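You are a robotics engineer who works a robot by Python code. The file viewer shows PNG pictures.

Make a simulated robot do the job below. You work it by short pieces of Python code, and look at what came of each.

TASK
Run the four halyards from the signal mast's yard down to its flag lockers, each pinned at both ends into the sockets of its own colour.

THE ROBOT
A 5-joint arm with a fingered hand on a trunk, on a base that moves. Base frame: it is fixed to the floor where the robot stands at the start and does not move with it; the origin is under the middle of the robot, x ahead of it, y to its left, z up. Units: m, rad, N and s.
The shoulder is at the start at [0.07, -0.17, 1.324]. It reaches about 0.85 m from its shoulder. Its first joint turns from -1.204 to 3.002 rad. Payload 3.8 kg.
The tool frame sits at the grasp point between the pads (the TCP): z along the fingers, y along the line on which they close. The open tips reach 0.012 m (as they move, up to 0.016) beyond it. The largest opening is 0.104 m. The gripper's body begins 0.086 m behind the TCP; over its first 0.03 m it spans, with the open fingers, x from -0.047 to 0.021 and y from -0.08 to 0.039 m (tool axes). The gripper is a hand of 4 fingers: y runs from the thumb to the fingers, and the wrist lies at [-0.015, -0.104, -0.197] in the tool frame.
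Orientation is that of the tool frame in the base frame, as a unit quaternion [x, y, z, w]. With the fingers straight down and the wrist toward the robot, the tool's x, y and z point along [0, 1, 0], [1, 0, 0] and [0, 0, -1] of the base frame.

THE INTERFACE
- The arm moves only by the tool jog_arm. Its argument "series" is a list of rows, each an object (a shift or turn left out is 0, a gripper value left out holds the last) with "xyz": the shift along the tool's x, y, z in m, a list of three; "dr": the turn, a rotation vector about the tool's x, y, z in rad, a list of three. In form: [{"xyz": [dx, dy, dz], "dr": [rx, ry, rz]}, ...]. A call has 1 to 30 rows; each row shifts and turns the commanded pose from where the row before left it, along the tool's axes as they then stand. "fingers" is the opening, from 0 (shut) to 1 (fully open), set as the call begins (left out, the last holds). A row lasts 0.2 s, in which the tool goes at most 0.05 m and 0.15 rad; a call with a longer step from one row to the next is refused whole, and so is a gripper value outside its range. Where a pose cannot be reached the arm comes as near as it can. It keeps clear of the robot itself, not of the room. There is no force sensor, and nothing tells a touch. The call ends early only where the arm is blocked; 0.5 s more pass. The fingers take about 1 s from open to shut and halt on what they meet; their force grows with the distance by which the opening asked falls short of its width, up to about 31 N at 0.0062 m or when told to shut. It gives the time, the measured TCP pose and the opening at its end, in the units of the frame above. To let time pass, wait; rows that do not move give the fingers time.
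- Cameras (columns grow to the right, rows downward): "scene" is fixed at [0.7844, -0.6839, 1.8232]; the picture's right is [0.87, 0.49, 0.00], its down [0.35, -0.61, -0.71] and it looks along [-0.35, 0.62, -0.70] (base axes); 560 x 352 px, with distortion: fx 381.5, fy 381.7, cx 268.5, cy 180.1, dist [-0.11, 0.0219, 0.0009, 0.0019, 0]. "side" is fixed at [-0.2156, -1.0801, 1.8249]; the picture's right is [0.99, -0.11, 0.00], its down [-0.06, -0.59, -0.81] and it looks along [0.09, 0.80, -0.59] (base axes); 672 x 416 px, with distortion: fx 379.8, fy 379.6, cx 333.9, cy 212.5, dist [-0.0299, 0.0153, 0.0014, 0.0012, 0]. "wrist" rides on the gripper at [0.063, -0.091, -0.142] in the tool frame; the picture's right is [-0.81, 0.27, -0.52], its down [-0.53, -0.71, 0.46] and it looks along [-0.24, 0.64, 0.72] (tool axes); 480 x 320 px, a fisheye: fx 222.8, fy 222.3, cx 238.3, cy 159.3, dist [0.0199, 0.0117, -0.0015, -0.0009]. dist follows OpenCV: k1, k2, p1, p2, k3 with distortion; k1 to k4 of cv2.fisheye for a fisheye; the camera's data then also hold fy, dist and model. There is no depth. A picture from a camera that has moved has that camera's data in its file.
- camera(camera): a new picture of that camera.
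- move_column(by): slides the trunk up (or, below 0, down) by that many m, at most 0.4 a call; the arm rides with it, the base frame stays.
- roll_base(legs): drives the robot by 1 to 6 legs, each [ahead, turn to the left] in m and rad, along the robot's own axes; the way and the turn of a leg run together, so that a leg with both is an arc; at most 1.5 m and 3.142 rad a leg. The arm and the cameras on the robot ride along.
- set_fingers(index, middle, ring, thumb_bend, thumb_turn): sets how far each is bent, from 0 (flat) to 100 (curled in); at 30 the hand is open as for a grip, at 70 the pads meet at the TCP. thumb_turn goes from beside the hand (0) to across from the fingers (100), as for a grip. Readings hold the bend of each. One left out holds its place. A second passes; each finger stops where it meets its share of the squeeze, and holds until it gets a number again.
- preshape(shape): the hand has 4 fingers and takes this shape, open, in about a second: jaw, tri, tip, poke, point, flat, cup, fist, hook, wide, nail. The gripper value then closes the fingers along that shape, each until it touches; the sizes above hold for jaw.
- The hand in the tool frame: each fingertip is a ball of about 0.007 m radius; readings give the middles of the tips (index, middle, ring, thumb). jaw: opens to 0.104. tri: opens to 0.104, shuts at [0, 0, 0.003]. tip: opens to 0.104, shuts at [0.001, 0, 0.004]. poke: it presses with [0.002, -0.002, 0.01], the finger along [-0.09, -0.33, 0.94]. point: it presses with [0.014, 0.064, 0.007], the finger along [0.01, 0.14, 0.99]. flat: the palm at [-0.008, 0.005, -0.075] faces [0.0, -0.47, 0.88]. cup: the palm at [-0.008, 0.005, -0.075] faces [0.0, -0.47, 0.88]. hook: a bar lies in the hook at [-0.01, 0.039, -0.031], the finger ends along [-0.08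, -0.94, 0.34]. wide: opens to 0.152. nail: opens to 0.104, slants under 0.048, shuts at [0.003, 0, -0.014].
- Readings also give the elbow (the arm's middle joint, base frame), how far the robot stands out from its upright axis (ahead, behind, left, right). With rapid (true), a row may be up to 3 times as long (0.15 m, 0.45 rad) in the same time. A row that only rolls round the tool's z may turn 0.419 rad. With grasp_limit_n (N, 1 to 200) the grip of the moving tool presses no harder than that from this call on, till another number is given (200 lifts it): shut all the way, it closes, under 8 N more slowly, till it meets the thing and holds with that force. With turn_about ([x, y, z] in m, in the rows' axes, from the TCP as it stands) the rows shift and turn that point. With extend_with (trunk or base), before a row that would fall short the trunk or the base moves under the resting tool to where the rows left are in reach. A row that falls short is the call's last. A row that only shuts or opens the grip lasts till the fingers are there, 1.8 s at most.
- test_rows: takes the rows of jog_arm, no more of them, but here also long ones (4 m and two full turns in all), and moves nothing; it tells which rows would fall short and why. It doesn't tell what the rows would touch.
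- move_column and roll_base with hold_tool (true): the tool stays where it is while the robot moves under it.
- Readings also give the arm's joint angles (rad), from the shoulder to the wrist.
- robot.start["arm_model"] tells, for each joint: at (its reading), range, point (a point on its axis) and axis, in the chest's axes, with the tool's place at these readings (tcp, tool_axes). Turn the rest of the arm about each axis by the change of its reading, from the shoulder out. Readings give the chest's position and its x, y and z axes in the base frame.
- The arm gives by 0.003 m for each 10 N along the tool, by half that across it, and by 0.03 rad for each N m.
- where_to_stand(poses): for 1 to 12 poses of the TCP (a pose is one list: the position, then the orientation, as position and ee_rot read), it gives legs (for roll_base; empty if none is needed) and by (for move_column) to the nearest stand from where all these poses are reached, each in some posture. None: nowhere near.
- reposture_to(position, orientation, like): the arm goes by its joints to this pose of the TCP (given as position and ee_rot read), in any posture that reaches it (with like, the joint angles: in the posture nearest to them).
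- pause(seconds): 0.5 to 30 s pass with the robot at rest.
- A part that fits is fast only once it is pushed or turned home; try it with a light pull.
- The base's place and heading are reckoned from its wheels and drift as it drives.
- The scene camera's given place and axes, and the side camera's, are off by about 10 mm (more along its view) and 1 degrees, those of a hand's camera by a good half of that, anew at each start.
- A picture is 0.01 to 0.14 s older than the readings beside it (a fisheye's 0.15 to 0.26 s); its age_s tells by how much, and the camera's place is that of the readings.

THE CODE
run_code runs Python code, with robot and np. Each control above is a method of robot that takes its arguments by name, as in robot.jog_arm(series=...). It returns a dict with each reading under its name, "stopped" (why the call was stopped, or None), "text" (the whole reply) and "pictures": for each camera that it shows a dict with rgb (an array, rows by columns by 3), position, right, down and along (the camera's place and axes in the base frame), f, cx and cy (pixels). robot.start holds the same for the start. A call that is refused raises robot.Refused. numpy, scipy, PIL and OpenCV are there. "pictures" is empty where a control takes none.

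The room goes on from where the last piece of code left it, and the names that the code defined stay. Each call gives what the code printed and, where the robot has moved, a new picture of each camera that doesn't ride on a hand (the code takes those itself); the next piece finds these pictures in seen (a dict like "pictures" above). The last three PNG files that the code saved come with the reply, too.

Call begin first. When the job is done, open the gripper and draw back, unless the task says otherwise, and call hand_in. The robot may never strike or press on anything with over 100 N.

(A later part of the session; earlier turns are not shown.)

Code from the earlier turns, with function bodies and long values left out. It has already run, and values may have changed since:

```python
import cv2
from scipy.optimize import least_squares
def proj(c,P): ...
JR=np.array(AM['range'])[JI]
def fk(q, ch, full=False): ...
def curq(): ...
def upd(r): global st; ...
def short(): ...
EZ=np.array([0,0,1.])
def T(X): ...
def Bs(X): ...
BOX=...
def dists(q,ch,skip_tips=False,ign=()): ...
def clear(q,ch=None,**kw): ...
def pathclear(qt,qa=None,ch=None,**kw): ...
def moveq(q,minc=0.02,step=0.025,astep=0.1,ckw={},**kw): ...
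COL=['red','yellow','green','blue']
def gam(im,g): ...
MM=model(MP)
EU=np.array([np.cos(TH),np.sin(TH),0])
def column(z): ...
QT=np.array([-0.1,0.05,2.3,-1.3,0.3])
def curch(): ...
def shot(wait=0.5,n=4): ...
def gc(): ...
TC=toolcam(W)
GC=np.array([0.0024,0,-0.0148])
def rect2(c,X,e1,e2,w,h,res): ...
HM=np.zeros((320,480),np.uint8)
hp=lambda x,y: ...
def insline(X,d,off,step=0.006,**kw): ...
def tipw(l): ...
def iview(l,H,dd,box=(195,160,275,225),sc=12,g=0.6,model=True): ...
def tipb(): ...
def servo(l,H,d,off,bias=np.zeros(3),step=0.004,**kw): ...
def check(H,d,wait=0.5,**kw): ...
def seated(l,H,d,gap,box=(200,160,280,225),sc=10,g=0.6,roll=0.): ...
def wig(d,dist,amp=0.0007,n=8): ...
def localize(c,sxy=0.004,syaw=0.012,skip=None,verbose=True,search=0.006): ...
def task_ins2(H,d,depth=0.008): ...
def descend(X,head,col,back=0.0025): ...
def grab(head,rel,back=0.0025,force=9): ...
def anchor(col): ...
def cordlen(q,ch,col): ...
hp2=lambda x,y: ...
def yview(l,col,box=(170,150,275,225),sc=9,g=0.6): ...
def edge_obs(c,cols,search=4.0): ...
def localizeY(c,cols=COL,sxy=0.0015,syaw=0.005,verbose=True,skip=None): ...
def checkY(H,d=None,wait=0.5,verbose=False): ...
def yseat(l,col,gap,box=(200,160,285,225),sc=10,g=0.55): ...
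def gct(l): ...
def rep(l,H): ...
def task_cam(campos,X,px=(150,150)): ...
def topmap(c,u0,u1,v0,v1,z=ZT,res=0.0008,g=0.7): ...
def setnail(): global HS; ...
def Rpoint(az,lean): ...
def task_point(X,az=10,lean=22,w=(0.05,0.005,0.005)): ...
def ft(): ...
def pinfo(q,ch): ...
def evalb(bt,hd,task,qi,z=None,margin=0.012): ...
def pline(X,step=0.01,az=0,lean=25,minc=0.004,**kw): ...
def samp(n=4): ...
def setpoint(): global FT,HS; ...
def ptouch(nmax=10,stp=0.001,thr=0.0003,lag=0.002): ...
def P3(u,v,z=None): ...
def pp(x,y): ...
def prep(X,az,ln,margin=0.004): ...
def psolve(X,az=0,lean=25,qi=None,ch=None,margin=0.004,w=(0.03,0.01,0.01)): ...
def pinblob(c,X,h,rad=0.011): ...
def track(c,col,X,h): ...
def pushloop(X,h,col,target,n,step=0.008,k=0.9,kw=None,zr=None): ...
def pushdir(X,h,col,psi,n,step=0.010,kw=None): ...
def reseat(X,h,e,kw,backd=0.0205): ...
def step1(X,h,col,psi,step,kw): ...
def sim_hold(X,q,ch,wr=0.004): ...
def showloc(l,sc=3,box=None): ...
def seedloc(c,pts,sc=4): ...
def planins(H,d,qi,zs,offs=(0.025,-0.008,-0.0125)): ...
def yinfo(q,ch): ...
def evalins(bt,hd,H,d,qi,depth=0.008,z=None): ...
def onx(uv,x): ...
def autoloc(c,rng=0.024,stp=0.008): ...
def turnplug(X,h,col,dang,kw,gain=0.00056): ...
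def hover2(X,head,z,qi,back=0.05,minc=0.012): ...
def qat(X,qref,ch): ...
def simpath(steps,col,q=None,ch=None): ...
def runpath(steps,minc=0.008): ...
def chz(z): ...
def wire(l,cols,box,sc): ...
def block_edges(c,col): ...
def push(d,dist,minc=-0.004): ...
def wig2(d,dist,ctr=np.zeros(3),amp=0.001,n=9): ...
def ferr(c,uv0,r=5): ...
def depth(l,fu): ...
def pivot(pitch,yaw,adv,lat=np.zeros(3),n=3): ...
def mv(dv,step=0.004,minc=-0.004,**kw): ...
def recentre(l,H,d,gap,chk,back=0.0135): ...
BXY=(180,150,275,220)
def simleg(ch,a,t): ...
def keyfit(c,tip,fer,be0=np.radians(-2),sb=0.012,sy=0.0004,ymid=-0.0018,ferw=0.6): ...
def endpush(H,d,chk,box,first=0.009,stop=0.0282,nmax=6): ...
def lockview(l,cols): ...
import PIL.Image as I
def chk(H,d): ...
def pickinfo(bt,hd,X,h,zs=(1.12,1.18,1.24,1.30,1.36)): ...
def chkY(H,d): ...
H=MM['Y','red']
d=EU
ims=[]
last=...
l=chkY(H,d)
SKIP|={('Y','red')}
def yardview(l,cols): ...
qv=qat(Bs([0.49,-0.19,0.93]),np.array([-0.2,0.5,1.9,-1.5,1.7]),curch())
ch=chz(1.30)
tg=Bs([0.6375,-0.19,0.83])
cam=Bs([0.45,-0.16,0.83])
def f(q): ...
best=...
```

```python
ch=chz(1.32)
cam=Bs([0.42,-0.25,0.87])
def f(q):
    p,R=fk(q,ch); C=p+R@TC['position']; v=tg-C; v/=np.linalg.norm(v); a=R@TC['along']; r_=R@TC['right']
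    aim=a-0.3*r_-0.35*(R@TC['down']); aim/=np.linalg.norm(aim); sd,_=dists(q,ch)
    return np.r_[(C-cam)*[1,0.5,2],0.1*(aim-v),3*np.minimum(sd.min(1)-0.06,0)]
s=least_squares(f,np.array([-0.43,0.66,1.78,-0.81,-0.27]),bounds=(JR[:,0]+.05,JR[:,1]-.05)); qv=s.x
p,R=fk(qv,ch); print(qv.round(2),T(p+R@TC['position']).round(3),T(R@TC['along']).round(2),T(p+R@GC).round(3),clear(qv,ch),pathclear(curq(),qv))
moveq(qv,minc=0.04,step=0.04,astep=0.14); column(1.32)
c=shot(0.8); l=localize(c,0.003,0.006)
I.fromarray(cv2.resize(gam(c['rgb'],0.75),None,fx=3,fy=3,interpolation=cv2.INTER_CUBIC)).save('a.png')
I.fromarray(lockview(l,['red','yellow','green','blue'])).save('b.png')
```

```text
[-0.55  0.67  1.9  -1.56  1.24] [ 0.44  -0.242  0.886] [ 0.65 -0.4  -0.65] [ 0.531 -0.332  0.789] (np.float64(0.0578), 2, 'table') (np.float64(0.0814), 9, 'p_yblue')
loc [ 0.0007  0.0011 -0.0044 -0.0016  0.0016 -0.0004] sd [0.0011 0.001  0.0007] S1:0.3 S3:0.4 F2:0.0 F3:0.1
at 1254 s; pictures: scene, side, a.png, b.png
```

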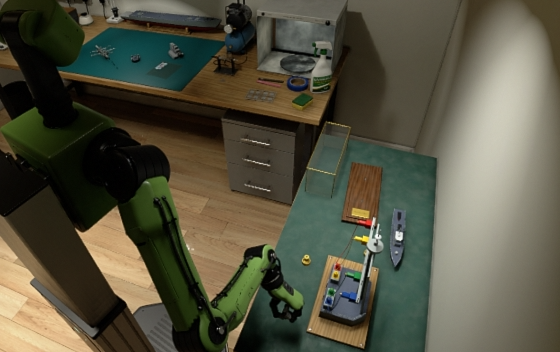

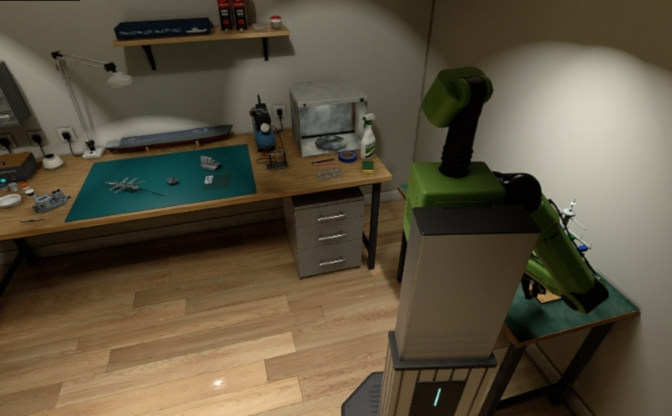

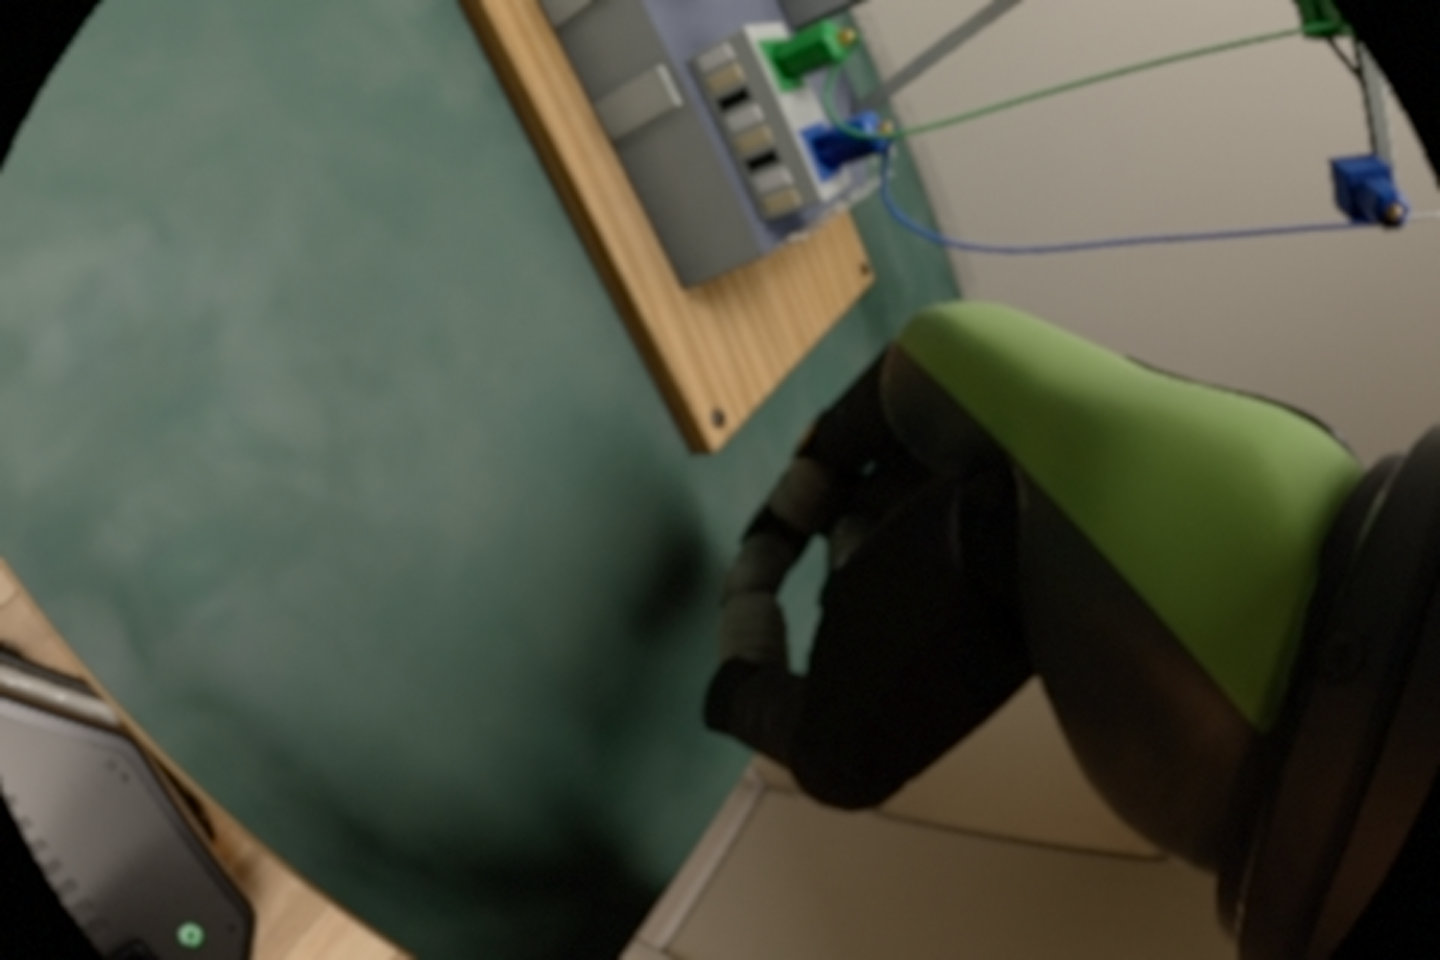

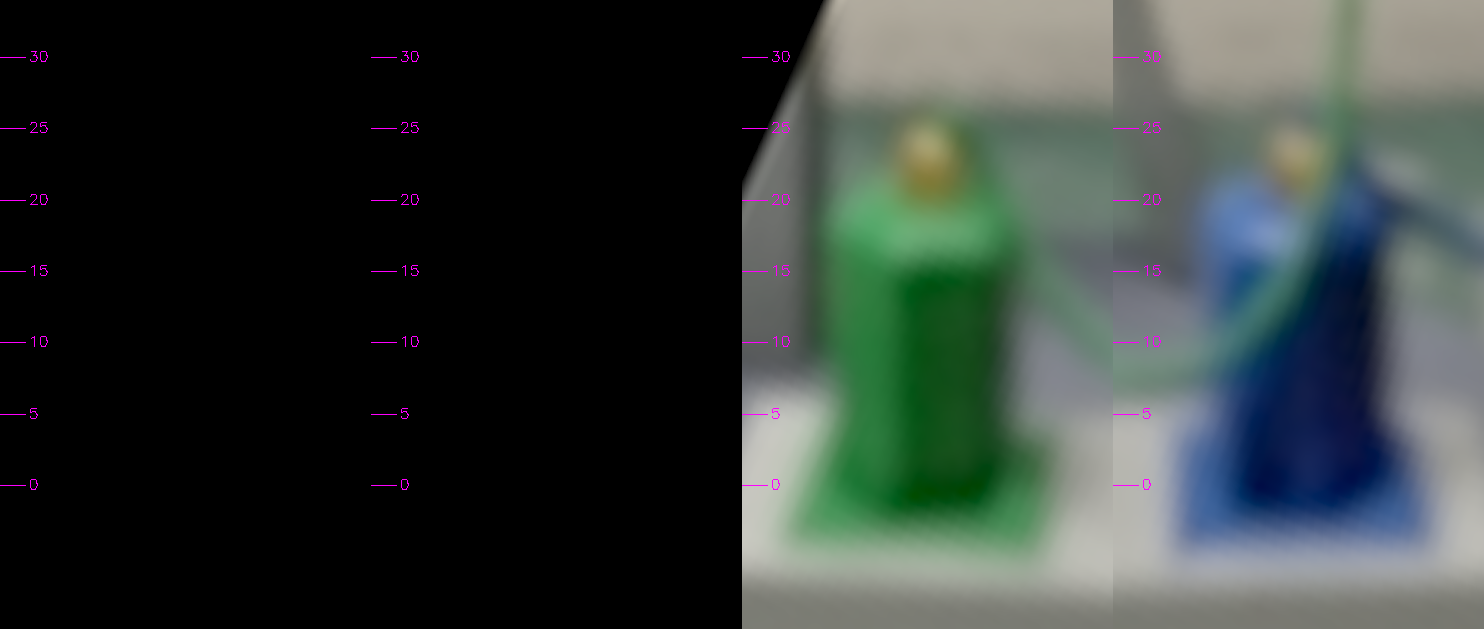

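```python
rng=np.random.default_rng(0); ch=curch().copy(); cands=[]
pts=np.array([MM['L',k]+z*EZ for k in COL for z in (-0.01,0.03)])
for i in range(6000):
    q=np.array([rng.uniform(-0.9,0),rng.uniform(0.2,0.9),rng.uniform(1.3,2.3),rng.uniform(-1.6,0.3),rng.uniform(-1.2,1.4)])
    p,R=fk(q,ch); cc=dict(c); cc['position']=p+R@TC['position']
    for k in ('right','down','along'): cc[k]=R@TC[k]
    if ((pts-cc['position'])@cc['along']).min()<0.05: continue
    uv=proj(cc,pts)
    if uv[:,0].min()<60 or uv[:,0].max()>420 or uv[:,1].min()<25 or uv[:,1].max()>295: continue
    if HM[uv[:,1].astype(int),uv[:,0].astype(int)].any(): continue
    if clear(q,ch)[0]<0.05: continue
    C=T(cc['position']); v=C-T(pts.mean(0)); cands.append((np.degrees(np.arctan2(v[2],np.hypot(*v[:2])))+100*np.linalg.norm(v),q,C))
cands.sort(key=lambda t:t[0]); print(len(cands))
for sc_,q,C in cands[:5]: print(round(sc_,1),q.round(2),C.round(3),pathclear(curq(),q))
for sc_,q,C in cands[:10]:
    if pathclear(curq(),q)[0]>0.04: moveq(q,minc=0.04,step=0.04,astep=0.14); break
c=shot(0.8); l=localize(c,0.003,0.006)
I.fromarray(cv2.resize(gam(c['rgb'],0.75),None,fx=3,fy=3,interpolation=cv2.INTER_CUBIC)).save('a.png')
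I.fromarray(lockview(l,['red','yellow','green','blue'])).save('b.png')
```

```text
34
47.6 [-0.64  0.86  1.83 -0.33 -1.03] [ 0.532 -0.324  0.895] (np.float64(0.0365), 4, 'p_lblue')
50.2 [-0.77  0.89  1.97 -0.38 -1.07] [ 0.502 -0.348  0.909] (np.float64(0.051), 7, 'lockers')
50.3 [-0.73  0.82  2.02 -0.63 -0.9 ] [ 0.469 -0.354  0.91 ] (np.float64(0.0561), 2, 'table')
55.9 [-0.6   0.81  1.98 -0.64 -1.13] [ 0.505 -0.312  0.925] (np.float64(0.0496), 7, 'p_lblue')
60.2 [-0.8   0.81  2.23 -0.89 -1.06] [ 0.437 -0.37   0.954] (np.float64(0.0577), 2, 'table')
Traceback (most recent call last):
  File "code282", line 17, in <module>
    c=shot(0.8); l=localize(c,0.003,0.006)
  File "code24", line 15, in shot
    c=cc(c); c['DR']=DR.copy(); SH.append(c); return c
TypeError: 'dict' object is not callable
at 1262 s; pictures: scene, side
```

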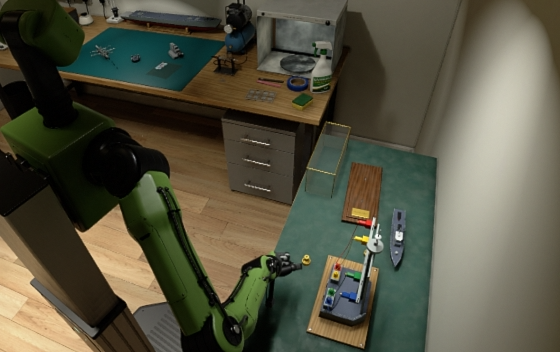

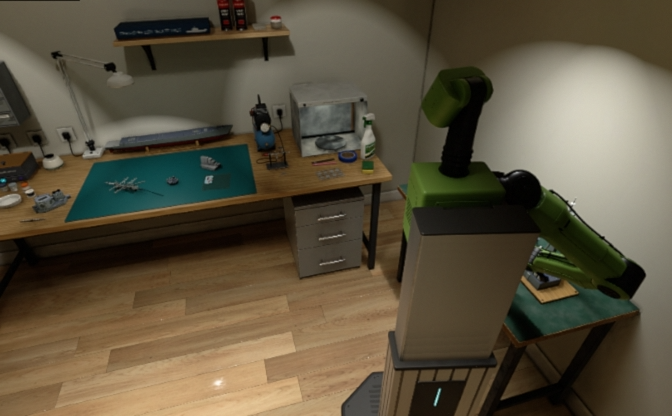

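```python
import linecache, ast
src=None
for i in range(300):
    L_=linecache.getlines(f'code{i}')
    if any(s.startswith('def cc(') for s in L_):
        txt=''.join(L_); 
        for n_ in ast.parse(txt).body:
            if isinstance(n_,ast.FunctionDef) and n_.name=='cc': src=ast.get_source_segment(txt,n_)
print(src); exec(src)
c=shot(0.8); l=localize(c,0.003,0.006)
I.fromarray(cv2.resize(gam(c['rgb'],0.75),None,fx=3,fy=3,interpolation=cv2.INTER_CUBIC)).save('a.png')
I.fromarray(lockview(l,['red','yellow','green','blue'])).save('b.png')
```

```text
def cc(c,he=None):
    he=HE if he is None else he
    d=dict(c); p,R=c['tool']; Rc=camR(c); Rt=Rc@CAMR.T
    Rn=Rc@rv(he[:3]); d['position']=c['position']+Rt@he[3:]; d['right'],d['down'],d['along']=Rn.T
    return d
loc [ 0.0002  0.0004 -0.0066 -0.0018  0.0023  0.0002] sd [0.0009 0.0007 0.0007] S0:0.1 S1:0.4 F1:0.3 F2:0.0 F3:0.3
at 1265 s; pictures: scene, side, a.png, b.png
```

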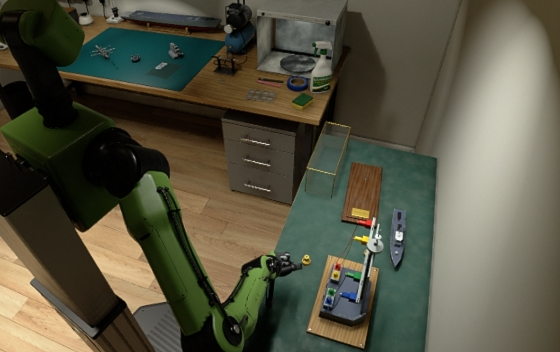

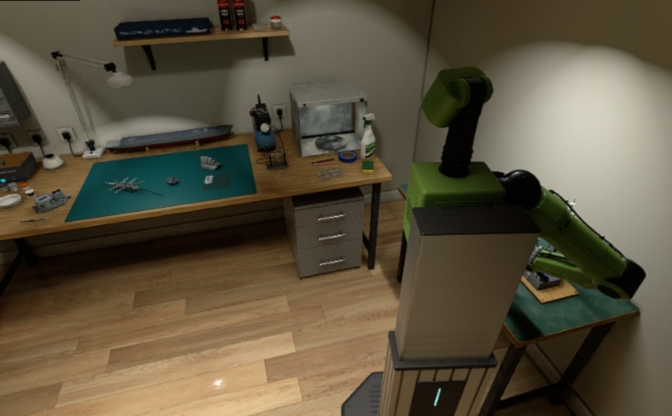

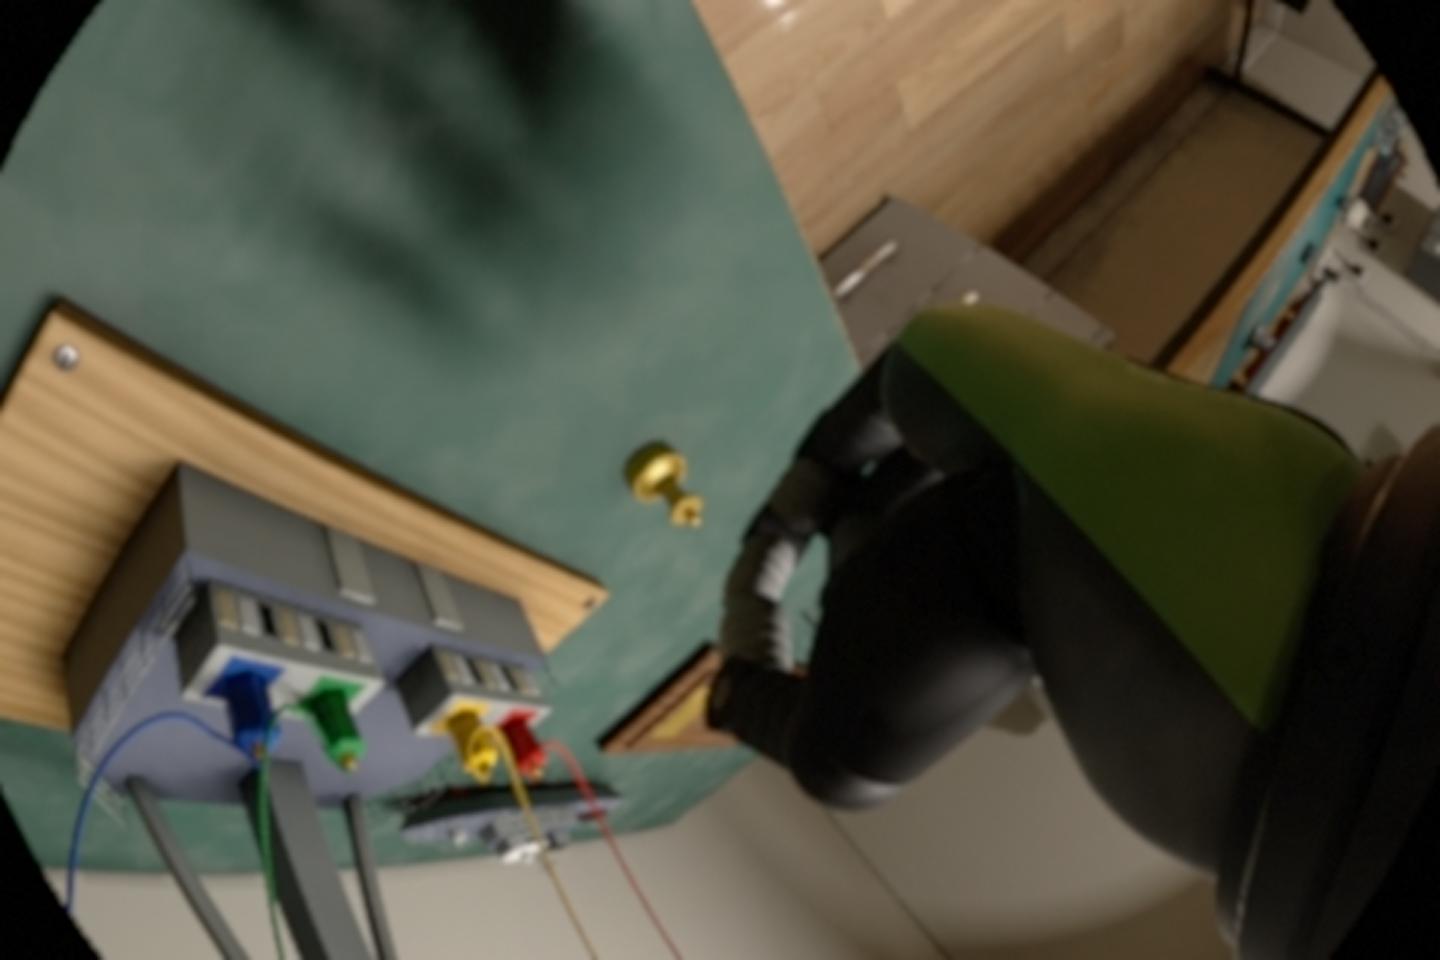

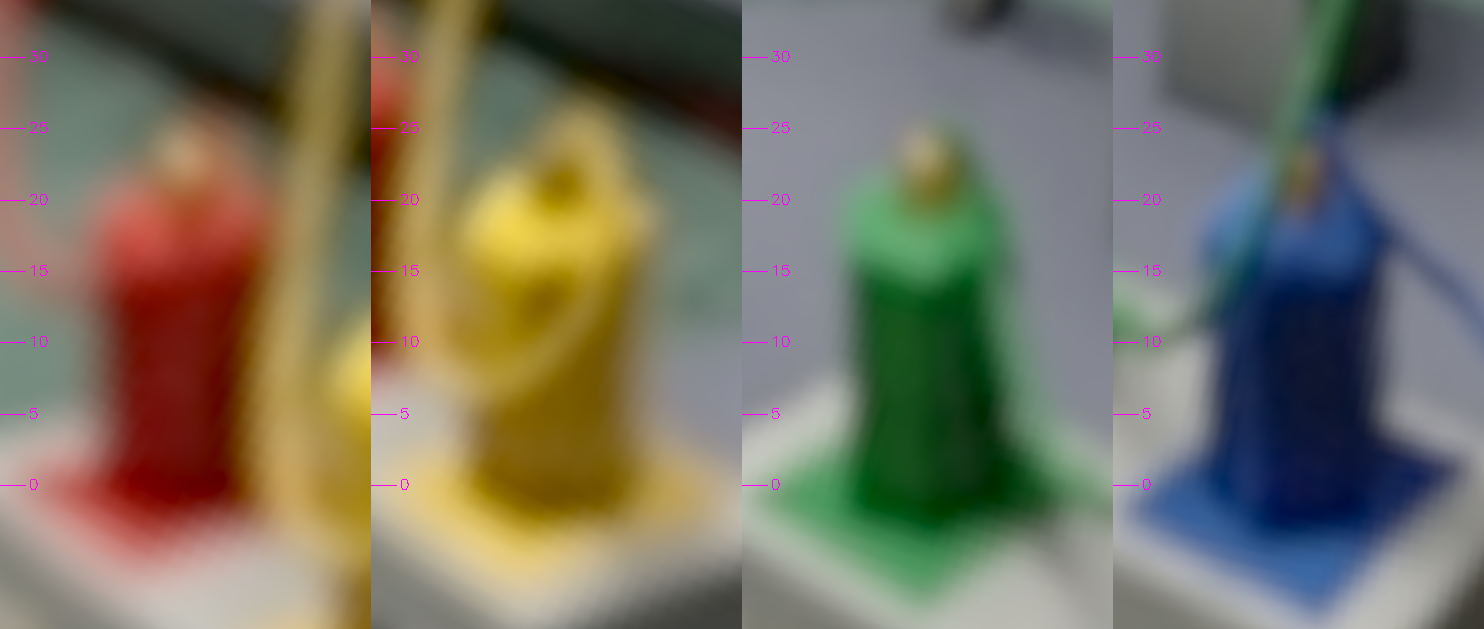

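```python
qm=np.array([-0.8,0.6,2.25,-1.0,-0.6])
print(pathclear(curq(),qm)); simpath([('q',qm),('z',1.40),('q',QT)],'red')
moveq(qm,minc=0.04,step=0.04,astep=0.14); column(1.40); moveq(QT,minc=0.04,step=0.04,astep=0.14)
upd(robot.preshape(shape='jaw')); upd(robot.jog_arm(series=[{}],fingers=1.0,grasp_limit_n=200)); short(); print(T(gc()))
upd(robot.pause(seconds=3))
a=robot.start['pictures']['scene']['rgb']; b=robot.camera(camera='scene')['pictures']['scene']['rgb']
cr=lambda im:cv2.resize(im[110:352,250:460],None,fx=4,fy=4,interpolation=cv2.INTER_CUBIC)
I.fromarray(np.hstack([gam(cr(a),0.75),gam(cr(b),0.75)])).save('a.png')
```

```text
(np.float64(0.0924), 2, 'table')
q [-0.8   0.6   2.25 -1.   -0.6 ] end [ 0.429 -0.282  0.835] zmin 0.834 cord 0.249 (np.float64(0.0924), 4, 'p_lgreen')
z 1.4 end [ 0.429 -0.282  0.911] zmin 0.835 cord 0.267 (np.float64(0.0951), 2, 'table')
q [-0.1   0.05  2.3  -1.3   0.3 ] end [ 0.32  -0.01   1.056] zmin 0.911 cord 0.403 (np.float64(0.1711), 2, 'table')
t 1274.5 p [0.3183 0.0492 1.0385] q [-0.096  0.049  2.297 -1.302  0.29 ] ch [ 0.1288 -0.4081  1.3961  1.5068] w 0.102 stop None
[ 0.3209 -0.0074  1.0531]
at 1278 s; pictures: scene, side, a.png
```

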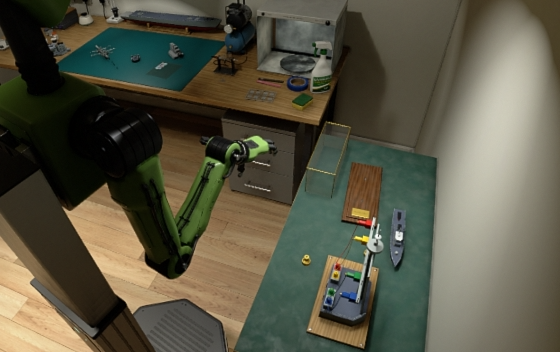

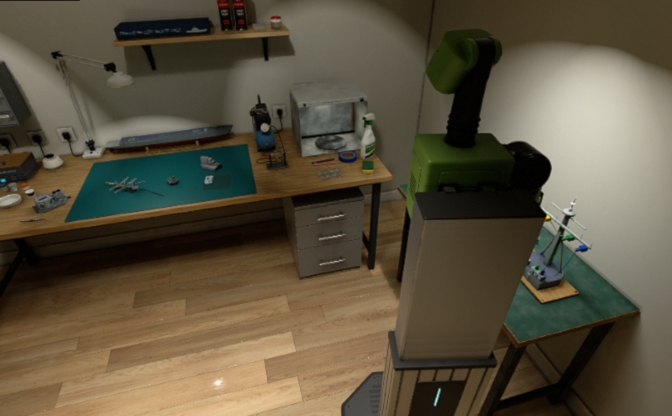

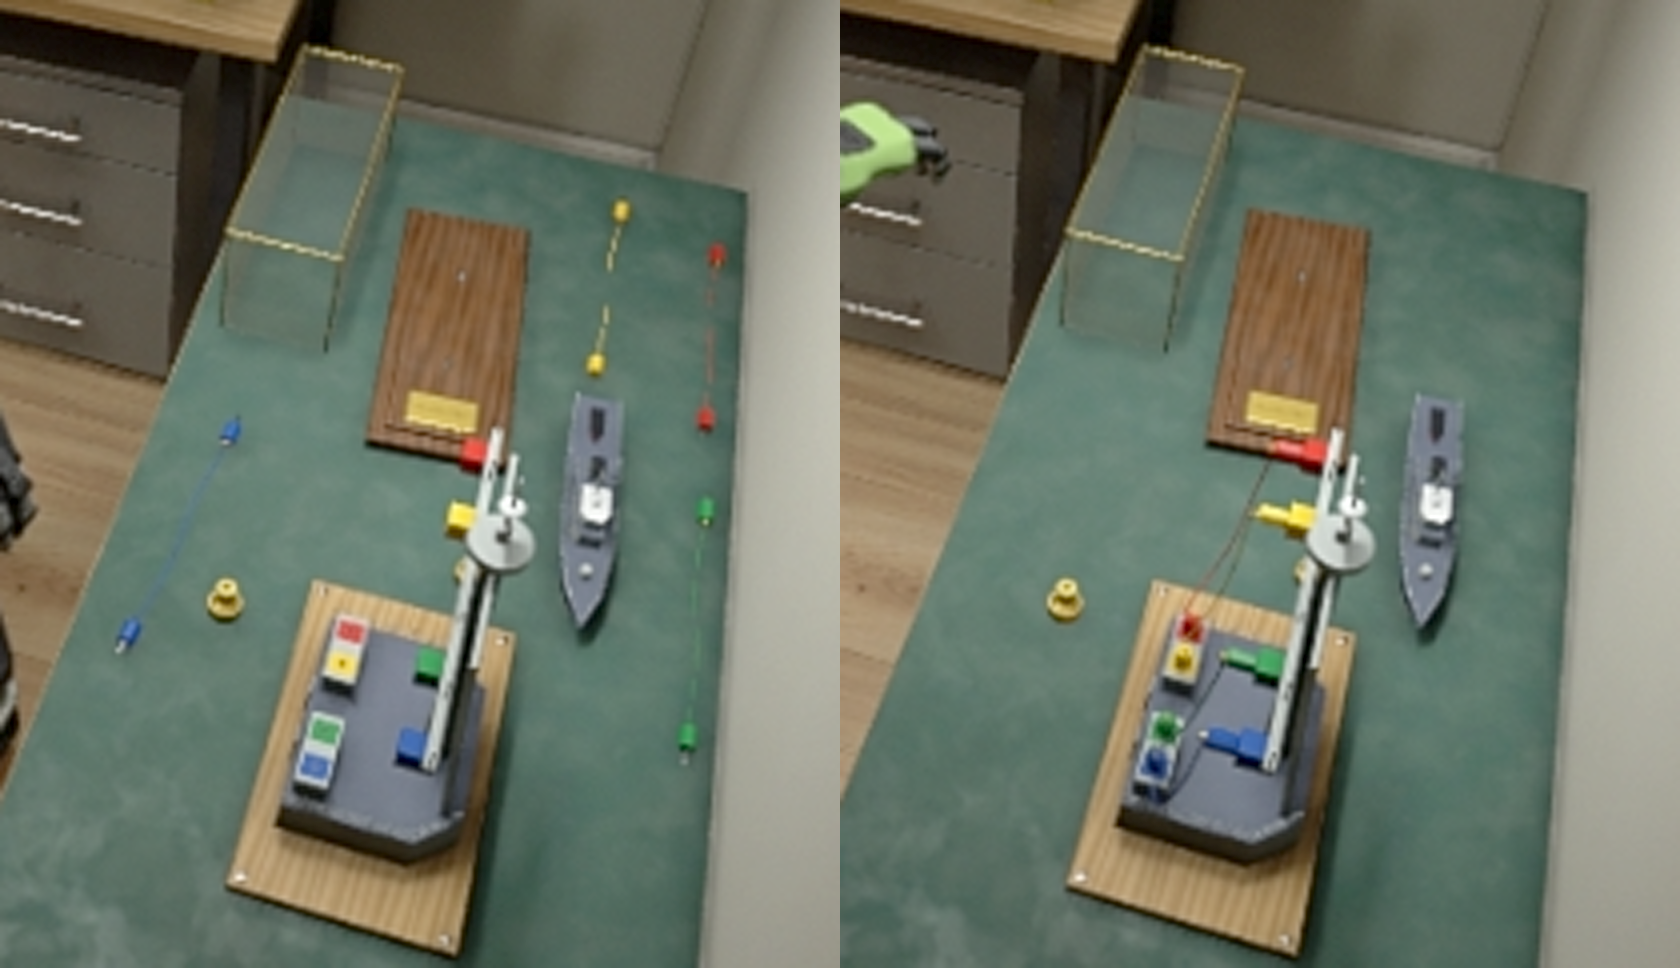

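Request:
hand_in()

```text
Handed in.
```

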